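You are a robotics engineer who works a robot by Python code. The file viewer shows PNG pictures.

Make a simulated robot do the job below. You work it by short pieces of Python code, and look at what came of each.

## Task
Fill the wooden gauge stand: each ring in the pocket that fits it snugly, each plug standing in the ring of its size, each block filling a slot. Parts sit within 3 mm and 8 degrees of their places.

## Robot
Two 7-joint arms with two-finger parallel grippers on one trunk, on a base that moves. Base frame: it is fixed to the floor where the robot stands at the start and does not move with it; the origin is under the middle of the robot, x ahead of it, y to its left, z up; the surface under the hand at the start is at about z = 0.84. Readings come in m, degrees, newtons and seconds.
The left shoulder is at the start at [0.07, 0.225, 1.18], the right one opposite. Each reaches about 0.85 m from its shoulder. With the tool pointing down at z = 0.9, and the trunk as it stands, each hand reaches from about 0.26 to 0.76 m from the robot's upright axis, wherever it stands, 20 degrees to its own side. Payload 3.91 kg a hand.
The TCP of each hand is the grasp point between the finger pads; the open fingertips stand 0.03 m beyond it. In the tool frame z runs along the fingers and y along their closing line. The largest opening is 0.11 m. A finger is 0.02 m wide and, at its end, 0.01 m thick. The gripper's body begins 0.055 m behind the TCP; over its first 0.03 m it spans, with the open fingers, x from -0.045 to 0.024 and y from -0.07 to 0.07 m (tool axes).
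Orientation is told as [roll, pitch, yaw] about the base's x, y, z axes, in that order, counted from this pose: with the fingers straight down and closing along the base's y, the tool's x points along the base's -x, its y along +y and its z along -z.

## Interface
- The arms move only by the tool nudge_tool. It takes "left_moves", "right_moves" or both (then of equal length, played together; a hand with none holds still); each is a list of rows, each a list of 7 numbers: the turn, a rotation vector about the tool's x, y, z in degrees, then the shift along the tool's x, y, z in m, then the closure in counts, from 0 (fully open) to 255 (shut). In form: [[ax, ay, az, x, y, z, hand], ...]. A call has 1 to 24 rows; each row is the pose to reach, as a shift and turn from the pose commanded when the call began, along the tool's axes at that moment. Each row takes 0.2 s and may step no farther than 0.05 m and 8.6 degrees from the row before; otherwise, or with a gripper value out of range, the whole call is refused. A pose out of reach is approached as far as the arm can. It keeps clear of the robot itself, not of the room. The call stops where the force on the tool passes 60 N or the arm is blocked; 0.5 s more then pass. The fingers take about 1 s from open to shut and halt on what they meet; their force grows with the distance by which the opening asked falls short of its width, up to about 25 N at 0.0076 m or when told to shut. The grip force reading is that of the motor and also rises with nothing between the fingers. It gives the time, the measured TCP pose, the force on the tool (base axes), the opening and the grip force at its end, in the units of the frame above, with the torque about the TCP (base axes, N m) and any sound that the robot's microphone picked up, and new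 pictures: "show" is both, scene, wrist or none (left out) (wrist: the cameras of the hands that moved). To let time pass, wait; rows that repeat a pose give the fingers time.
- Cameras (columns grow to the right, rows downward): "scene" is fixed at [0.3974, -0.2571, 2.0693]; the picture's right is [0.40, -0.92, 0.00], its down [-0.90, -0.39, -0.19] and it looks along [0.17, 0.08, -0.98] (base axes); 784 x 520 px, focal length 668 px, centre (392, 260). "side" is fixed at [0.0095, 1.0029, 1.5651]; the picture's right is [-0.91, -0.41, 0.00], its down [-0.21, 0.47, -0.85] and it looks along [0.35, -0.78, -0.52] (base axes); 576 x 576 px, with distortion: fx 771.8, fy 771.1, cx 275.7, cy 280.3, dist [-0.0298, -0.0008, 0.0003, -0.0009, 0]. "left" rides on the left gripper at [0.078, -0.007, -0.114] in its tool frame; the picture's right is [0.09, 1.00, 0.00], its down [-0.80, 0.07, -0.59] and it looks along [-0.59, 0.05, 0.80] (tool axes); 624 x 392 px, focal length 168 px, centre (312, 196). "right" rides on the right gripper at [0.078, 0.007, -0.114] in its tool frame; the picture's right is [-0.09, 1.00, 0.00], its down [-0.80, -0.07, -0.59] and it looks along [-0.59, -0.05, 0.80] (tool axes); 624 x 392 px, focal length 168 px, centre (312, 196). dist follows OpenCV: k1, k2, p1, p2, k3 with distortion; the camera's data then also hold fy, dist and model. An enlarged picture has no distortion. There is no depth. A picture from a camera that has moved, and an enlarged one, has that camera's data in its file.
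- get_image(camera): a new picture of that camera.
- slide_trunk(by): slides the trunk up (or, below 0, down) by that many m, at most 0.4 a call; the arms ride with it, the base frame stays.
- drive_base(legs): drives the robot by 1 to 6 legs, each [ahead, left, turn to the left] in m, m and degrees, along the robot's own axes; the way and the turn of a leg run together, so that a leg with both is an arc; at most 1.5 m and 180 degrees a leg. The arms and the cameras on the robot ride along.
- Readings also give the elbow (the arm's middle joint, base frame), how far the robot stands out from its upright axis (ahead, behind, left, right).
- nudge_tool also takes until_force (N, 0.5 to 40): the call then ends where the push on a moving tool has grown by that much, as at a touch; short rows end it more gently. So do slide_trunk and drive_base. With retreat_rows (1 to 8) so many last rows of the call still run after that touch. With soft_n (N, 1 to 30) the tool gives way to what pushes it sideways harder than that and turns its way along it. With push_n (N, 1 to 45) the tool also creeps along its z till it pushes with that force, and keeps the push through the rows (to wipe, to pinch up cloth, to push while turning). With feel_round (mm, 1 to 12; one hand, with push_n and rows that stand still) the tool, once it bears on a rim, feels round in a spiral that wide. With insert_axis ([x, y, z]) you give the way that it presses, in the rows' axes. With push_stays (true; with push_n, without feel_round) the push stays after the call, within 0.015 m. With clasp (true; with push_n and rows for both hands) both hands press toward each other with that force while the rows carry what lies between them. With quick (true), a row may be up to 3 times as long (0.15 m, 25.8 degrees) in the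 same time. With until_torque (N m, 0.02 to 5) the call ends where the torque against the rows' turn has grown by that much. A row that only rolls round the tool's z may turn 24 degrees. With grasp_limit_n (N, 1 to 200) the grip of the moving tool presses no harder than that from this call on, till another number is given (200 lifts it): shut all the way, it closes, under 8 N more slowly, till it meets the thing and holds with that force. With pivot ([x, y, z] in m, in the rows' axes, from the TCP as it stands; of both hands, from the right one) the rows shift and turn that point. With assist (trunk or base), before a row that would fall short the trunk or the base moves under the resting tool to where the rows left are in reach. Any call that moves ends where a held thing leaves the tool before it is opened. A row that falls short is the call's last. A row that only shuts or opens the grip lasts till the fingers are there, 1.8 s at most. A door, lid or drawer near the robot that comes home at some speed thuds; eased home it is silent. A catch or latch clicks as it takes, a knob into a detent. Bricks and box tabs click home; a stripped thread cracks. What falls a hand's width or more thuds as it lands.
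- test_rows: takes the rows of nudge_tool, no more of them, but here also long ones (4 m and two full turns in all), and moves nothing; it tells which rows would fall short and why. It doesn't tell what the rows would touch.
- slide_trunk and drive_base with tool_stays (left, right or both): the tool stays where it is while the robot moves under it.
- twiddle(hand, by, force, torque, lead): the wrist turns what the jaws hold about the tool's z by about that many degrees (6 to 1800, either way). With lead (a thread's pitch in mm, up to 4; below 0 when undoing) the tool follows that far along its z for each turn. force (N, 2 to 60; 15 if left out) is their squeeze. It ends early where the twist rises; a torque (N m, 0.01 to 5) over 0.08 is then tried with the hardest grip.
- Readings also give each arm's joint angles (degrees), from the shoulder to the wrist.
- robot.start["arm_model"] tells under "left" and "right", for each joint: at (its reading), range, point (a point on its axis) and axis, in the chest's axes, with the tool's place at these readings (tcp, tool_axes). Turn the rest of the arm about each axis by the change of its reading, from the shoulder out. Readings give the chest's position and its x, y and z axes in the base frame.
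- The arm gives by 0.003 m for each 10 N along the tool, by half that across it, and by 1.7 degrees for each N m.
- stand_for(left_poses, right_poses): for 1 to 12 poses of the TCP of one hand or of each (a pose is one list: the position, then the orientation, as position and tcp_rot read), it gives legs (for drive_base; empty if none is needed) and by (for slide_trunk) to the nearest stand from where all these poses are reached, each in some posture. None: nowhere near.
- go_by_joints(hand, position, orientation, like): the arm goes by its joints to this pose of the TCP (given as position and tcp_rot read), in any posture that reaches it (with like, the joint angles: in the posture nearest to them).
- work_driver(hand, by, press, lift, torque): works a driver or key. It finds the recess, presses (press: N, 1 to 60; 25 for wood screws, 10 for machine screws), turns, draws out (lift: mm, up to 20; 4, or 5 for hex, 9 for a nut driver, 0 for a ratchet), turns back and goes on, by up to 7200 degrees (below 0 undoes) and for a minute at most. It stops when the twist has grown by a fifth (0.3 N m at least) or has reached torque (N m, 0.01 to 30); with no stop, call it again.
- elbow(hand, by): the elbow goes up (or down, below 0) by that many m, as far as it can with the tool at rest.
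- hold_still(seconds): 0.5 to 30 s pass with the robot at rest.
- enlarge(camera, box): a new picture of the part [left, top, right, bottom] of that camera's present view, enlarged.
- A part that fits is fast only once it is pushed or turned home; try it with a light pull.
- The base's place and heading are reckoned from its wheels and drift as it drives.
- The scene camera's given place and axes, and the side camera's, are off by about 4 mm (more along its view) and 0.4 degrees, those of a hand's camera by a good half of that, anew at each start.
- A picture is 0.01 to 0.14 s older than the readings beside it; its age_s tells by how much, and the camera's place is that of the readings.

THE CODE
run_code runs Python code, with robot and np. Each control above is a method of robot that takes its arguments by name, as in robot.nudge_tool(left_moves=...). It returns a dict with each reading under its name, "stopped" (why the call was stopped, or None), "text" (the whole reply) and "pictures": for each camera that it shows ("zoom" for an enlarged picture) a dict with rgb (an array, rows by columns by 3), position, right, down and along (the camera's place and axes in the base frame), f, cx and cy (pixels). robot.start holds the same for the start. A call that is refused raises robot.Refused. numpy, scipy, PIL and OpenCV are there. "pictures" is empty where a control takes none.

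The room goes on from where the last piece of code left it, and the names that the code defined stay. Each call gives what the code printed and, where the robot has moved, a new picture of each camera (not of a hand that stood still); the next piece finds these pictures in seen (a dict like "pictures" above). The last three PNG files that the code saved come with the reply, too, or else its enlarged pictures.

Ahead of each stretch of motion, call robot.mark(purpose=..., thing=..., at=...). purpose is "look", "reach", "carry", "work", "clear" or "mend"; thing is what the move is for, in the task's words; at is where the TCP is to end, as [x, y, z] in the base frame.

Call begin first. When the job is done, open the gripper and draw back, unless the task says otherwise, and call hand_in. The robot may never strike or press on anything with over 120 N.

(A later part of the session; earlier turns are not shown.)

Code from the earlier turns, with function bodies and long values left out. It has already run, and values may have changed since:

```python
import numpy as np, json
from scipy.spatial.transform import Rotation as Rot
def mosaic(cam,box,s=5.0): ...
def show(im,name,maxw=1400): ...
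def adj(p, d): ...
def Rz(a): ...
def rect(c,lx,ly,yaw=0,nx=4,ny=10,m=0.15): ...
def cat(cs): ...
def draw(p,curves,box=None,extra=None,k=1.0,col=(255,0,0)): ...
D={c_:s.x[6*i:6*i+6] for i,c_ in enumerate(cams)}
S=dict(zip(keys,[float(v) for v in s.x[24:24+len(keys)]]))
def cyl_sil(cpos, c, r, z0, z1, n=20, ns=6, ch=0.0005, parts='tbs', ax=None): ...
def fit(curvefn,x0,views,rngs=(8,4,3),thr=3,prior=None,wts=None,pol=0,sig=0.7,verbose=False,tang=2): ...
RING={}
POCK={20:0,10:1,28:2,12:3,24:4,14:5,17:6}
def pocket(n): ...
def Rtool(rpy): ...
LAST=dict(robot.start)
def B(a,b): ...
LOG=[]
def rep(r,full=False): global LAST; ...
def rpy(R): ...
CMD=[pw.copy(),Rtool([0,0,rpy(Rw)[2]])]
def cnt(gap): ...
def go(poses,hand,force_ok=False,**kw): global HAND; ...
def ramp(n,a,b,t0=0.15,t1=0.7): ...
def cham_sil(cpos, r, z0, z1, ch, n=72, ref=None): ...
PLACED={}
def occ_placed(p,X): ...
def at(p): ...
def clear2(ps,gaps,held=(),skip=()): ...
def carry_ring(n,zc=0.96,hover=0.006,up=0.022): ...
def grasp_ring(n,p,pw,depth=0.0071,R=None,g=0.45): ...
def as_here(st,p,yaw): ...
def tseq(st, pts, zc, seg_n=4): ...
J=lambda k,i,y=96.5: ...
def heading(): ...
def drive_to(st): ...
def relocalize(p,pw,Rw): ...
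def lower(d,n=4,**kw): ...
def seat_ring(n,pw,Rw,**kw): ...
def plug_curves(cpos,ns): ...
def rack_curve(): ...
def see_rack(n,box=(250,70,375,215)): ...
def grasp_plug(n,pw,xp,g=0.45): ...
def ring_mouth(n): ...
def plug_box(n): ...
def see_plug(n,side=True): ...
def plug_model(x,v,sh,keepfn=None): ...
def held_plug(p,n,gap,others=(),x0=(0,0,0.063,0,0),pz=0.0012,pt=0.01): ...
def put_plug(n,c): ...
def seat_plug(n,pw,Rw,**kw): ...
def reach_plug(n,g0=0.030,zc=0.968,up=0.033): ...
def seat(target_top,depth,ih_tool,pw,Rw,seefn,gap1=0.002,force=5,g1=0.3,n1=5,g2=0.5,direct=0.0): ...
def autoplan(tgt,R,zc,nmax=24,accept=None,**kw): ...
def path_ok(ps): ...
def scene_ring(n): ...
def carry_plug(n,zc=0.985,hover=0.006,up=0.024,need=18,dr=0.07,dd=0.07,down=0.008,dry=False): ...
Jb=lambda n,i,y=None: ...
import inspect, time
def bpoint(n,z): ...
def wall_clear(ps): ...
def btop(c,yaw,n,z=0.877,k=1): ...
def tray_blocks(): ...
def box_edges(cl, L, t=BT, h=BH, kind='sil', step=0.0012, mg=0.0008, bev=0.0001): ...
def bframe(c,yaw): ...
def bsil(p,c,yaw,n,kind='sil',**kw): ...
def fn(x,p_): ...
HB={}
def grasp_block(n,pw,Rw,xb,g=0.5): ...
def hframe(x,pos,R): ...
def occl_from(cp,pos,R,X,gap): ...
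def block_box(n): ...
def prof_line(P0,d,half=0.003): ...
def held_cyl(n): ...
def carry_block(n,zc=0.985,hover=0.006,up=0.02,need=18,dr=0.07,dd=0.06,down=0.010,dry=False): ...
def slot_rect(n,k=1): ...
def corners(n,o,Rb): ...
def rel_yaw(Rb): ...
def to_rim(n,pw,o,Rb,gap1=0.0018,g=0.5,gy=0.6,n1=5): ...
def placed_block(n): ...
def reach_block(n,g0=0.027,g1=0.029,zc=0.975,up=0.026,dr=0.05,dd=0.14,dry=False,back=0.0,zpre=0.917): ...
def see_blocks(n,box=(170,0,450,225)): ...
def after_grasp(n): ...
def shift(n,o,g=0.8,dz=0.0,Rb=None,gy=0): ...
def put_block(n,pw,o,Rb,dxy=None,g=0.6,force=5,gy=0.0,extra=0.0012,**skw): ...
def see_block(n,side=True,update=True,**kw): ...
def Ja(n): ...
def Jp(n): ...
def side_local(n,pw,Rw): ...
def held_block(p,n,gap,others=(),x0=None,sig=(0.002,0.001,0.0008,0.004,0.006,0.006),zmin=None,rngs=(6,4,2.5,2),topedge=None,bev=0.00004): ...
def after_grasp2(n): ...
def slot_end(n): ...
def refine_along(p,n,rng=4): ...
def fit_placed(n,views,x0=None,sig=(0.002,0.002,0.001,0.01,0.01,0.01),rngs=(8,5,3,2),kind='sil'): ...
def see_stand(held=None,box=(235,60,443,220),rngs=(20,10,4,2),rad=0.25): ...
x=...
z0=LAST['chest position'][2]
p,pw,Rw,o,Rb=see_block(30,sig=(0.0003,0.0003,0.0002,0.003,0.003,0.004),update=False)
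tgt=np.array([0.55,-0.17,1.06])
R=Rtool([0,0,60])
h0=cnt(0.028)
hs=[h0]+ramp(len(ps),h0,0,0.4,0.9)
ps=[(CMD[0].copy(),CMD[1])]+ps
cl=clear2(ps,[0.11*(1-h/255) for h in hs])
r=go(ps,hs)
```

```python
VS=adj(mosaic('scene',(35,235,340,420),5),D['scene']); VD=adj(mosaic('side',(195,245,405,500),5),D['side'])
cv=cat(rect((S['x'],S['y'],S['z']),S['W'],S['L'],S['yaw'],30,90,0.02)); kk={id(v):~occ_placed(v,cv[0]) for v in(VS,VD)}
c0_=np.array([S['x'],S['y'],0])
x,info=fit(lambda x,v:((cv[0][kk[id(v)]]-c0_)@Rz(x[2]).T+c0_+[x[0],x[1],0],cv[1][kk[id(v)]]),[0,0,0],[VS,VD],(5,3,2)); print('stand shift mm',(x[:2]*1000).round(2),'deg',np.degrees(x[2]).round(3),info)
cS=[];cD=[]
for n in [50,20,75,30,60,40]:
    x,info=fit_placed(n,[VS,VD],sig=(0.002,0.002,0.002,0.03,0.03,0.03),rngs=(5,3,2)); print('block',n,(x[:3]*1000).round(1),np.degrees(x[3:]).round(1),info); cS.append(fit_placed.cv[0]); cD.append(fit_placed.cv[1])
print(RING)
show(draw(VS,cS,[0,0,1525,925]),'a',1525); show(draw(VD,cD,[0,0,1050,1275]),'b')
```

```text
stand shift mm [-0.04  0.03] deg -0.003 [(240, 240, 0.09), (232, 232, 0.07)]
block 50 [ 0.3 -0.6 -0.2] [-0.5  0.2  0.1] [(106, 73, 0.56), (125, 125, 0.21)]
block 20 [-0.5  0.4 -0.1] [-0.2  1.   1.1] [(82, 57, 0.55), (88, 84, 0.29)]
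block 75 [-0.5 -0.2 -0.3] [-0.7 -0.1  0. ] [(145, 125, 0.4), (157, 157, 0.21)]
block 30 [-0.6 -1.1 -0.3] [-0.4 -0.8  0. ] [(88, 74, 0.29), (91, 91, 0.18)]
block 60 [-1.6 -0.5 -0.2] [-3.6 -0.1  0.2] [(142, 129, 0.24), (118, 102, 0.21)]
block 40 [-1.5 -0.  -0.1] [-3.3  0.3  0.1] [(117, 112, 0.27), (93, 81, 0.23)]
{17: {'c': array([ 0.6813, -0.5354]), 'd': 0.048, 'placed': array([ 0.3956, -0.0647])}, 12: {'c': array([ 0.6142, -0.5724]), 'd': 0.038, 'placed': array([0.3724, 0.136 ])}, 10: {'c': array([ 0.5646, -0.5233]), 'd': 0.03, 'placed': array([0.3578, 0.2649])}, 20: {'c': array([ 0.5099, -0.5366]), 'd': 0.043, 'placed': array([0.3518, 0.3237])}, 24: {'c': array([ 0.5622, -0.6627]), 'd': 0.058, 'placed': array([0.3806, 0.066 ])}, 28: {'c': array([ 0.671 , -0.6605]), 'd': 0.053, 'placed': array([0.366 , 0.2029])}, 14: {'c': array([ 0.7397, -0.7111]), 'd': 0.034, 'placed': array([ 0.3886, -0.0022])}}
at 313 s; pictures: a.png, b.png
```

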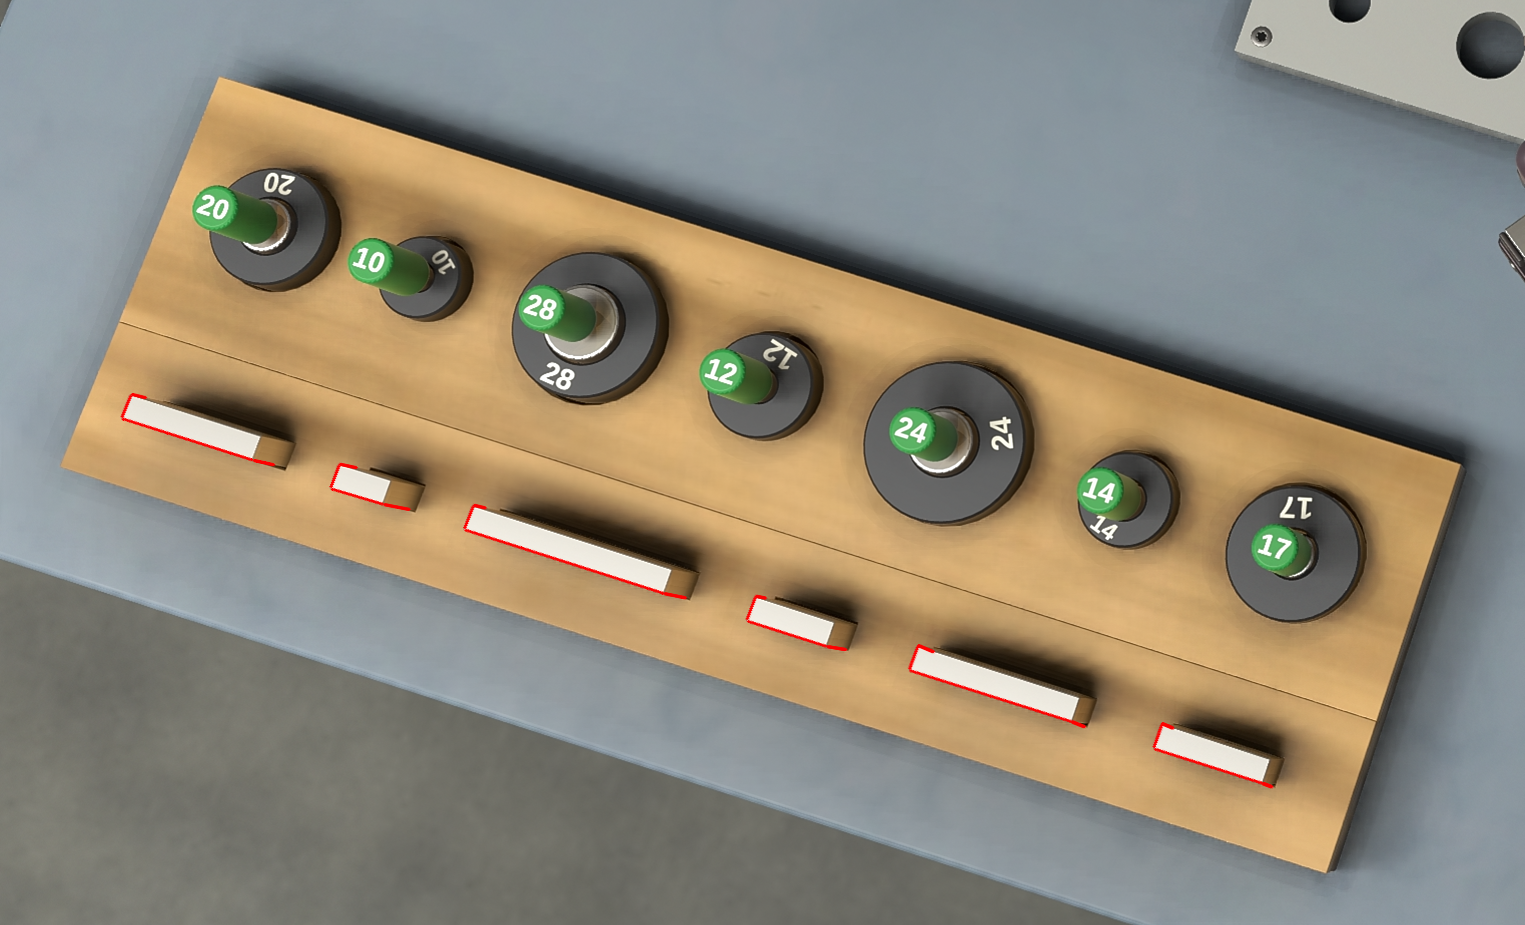

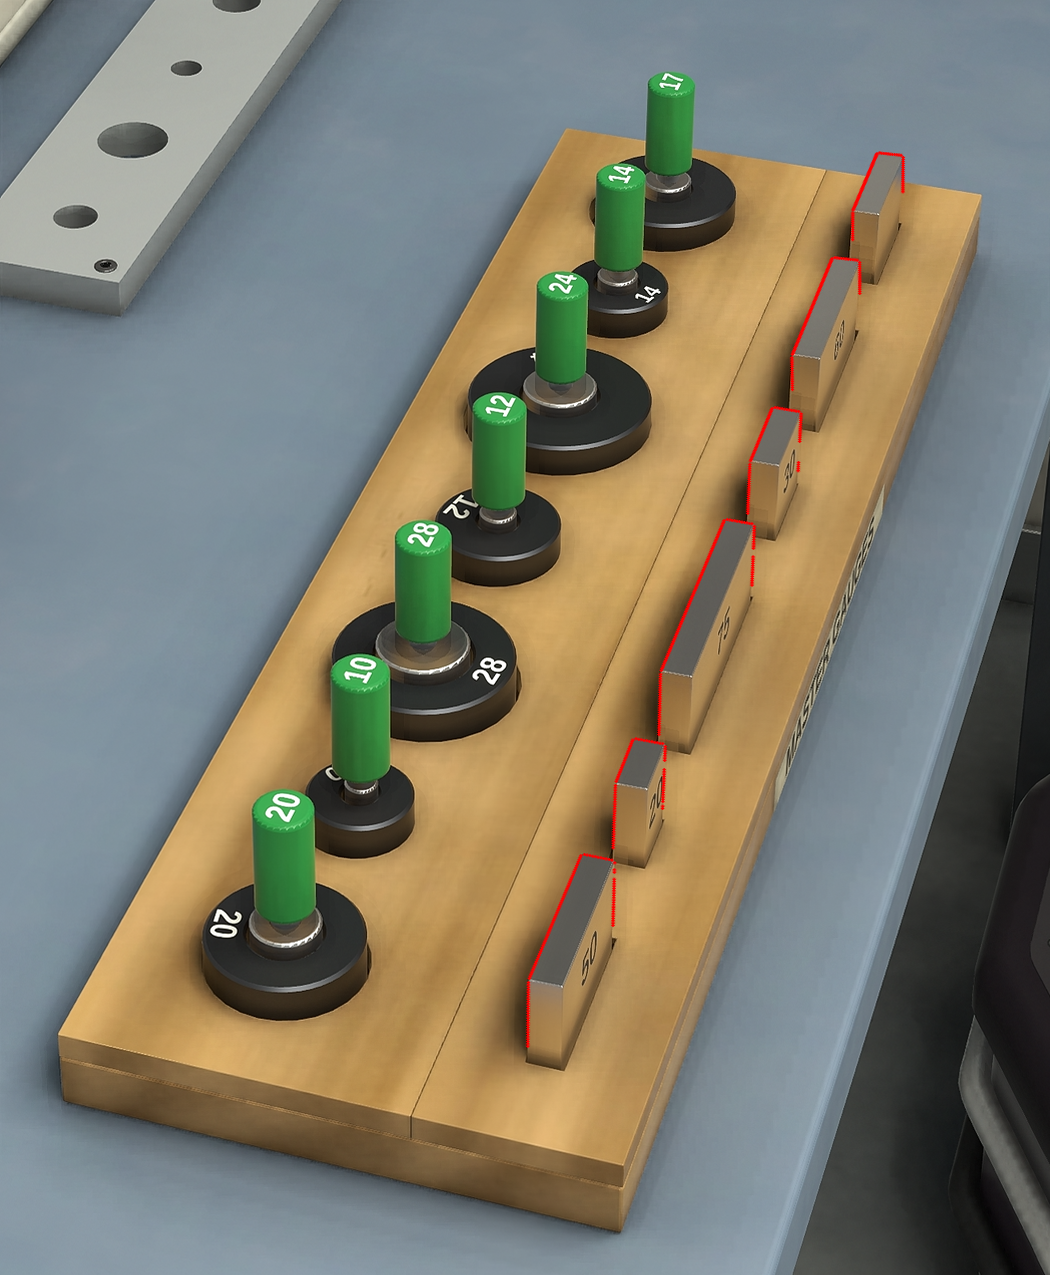

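```python
cS=[];cD=[]
for n in [20,10,28,12,24,14,17]:
    c=pocket(n); rr=RING[n]['d']/2-0.00003; LC={}
    for v in(VS,VD):
        X,T=cham_sil(v['position']-np.r_[c[:2],0],rr,0.8538,0.8718,0.0008,120); keep=PLACED.pop('r%d'%n); k=(X[:,2]>0.865)&~occ_placed(v,X+np.r_[c[:2],0]); PLACED['r%d'%n]=keep; LC[id(v)]=(X[k],T[k])
    fn=lambda x,v:(LC[id(v)][0]+np.r_[c[:2],0]+x,LC[id(v)][1])
    xr,inf=fit(fn,[0,0,0],[VS,VD],(7,4,2)); cS.append(fn(xr,VS)); cD.append(fn(xr,VD))
    LP={}
    for v in(VS,VD):
        cl=v['position']-np.r_[c[:2],0.8538]; X,T=cham_sil(cl,0.00795,0.028,0.060,0.00093,70); k=X[:,2]>0.05
        LP[id(v)]=cat([(X[k],T[k]),cyl_sil(cl,(0,0),0.00795,0.030,0.058,10,16,0.001,'s')])
    def fp(x,v): R_=Rot.from_rotvec([x[3],x[4],0]).as_matrix(); return LP[id(v)][0]@R_.T+np.r_[c[:2],0.8538]+x[:3],LP[id(v)][1]@R_.T
    xp,inf2=fit(fp,np.zeros(5),[VS,VD],(9,5,3,2),wts=(-0.5,1,-0.5),thr=1.5,prior=lambda x:x[3:]/0.05); cS.append(fp(xp,VS)); cD.append(fp(xp,VD))
    print(n,'pocket dia %.1f ring %.0f'%(2000*S['pr%d'%POCK[n]],RING[n]['d']*1000),'ring off',(xr*1000).round(1),'| plug foot off',(xp[:3]*1000).round(1),'tilt',np.degrees(xp[3:]).round(1),inf,inf2)
show(draw(VS,cS,[100,100,1450,700]),'a',1525); show(draw(VD,cD,[150,40,800,1060]),'b')
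s0=robot.start['pictures']['side']['rgb']; s1=robot.get_image(camera='side')['pictures']['side']['rgb']; show(np.hstack([s0,s1]),'c')
print([ (l['clock'],k,l[k]) for l in LOG for k in l if 'sound' in k.lower() or 'heard' in k.lower()], max(np.linalg.norm(l['right_ft_force']) for l in LOG))
```

```text
20 pocket dia 44.3 ring 43 ring off [0.3 0.3 0. ] | plug foot off [ 0.2 -0.3  0.2] tilt [-0.3 -0.2] [(40, 38, 0.06), (42, 42, 0.08)] [(65, 64, 0.11), (67, 67, 0.27)]
10 pocket dia 31.3 ring 30 ring off [-0.8 -0.2 -0. ] | plug foot off [-1.  -1.   0.3] tilt [-0.5 -0.2] [(31, 29, 0.05), (26, 25, 0.14)] [(64, 62, 0.14), (67, 67, 0.2)]
28 pocket dia 54.2 ring 53 ring off [0.7 0.2 0.1] | plug foot off [ 1.2 -0.2  0.3] tilt [-0.7 -0.2] [(47, 43, 0.08), (44, 44, 0.13)] [(64, 62, 0.18), (65, 65, 0.37)]
12 pocket dia 39.2 ring 38 ring off [-1.1 -0.2  0. ] | plug foot off [-1.1 -1.2  0.2] tilt [-1.4 -0.2] [(35, 32, 0.02), (30, 30, 0.12)] [(65, 63, 0.12), (68, 68, 0.3)]
24 pocket dia 59.1 ring 58 ring off [-0.6  0.1  0.1] | plug foot off [-0.6 -0.5  0.3] tilt [-1.  -0.3] [(60, 58, 0.03), (47, 47, 0.11)] [(65, 60, 0.24), (67, 67, 0.22)]
14 pocket dia 35.2 ring 34 ring off [-0.7 -0.3  0.1] | plug foot off [-0.7 -1.4  0.2] tilt [-1.3 -0.4] [(40, 31, 0.27), (21, 21, 0.14)] [(62, 58, 0.25), (67, 67, 0.22)]
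17 pocket dia 49.2 ring 48 ring off [-1.2 -0.3  0.1] | plug foot off [-1.5 -1.6  0.2] tilt [-1.  -0.2] [(55, 49, 0.16), (22, 22, 0.09)] [(62, 55, 0.26), (67, 67, 0.28)]
[] 3.8157568056677826
at 313 s; pictures: a.png, b.png, c.png
```

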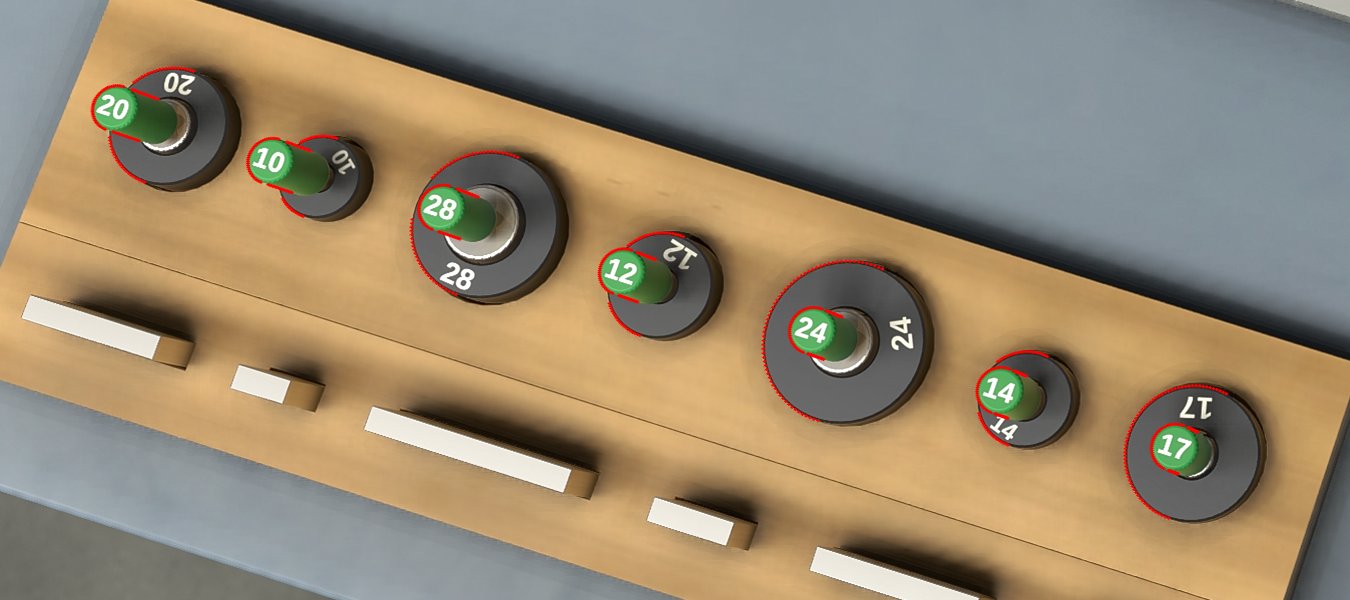

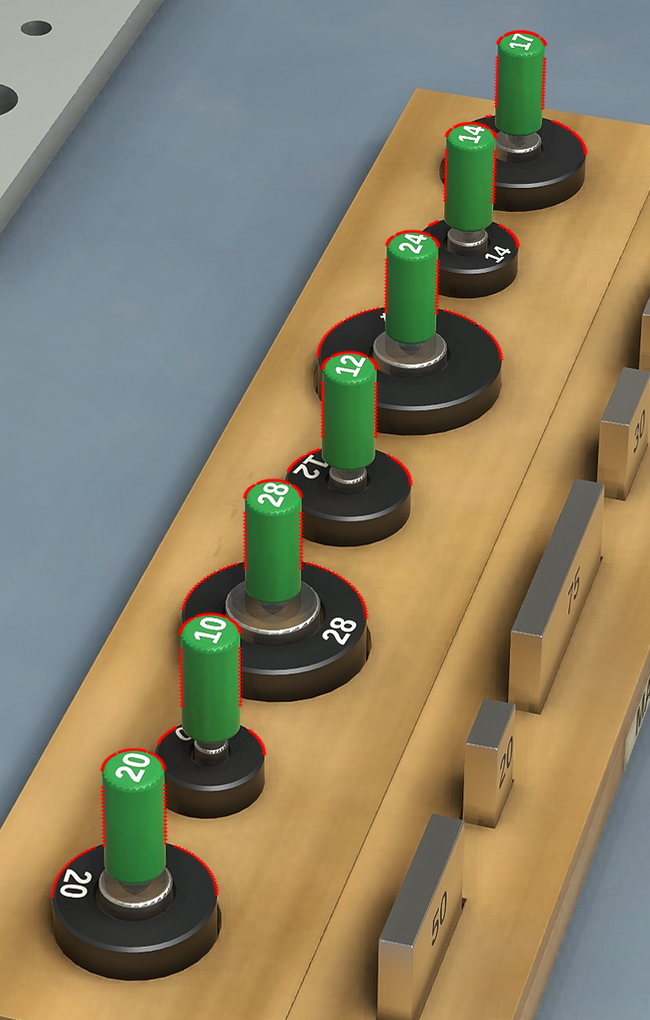

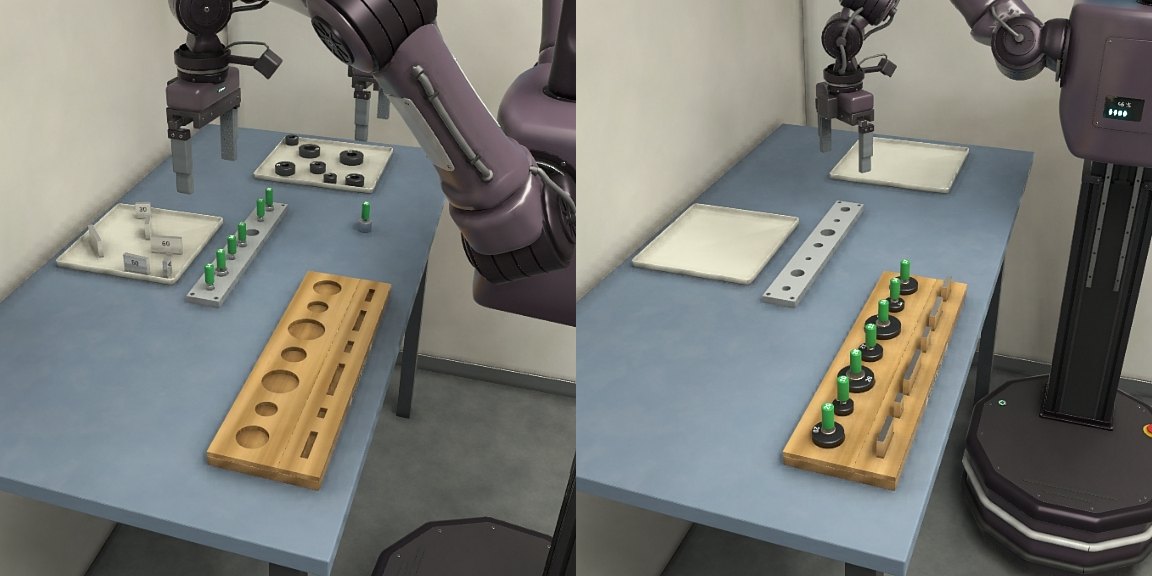

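Request:
hand_in()

```text
Handed in.
```

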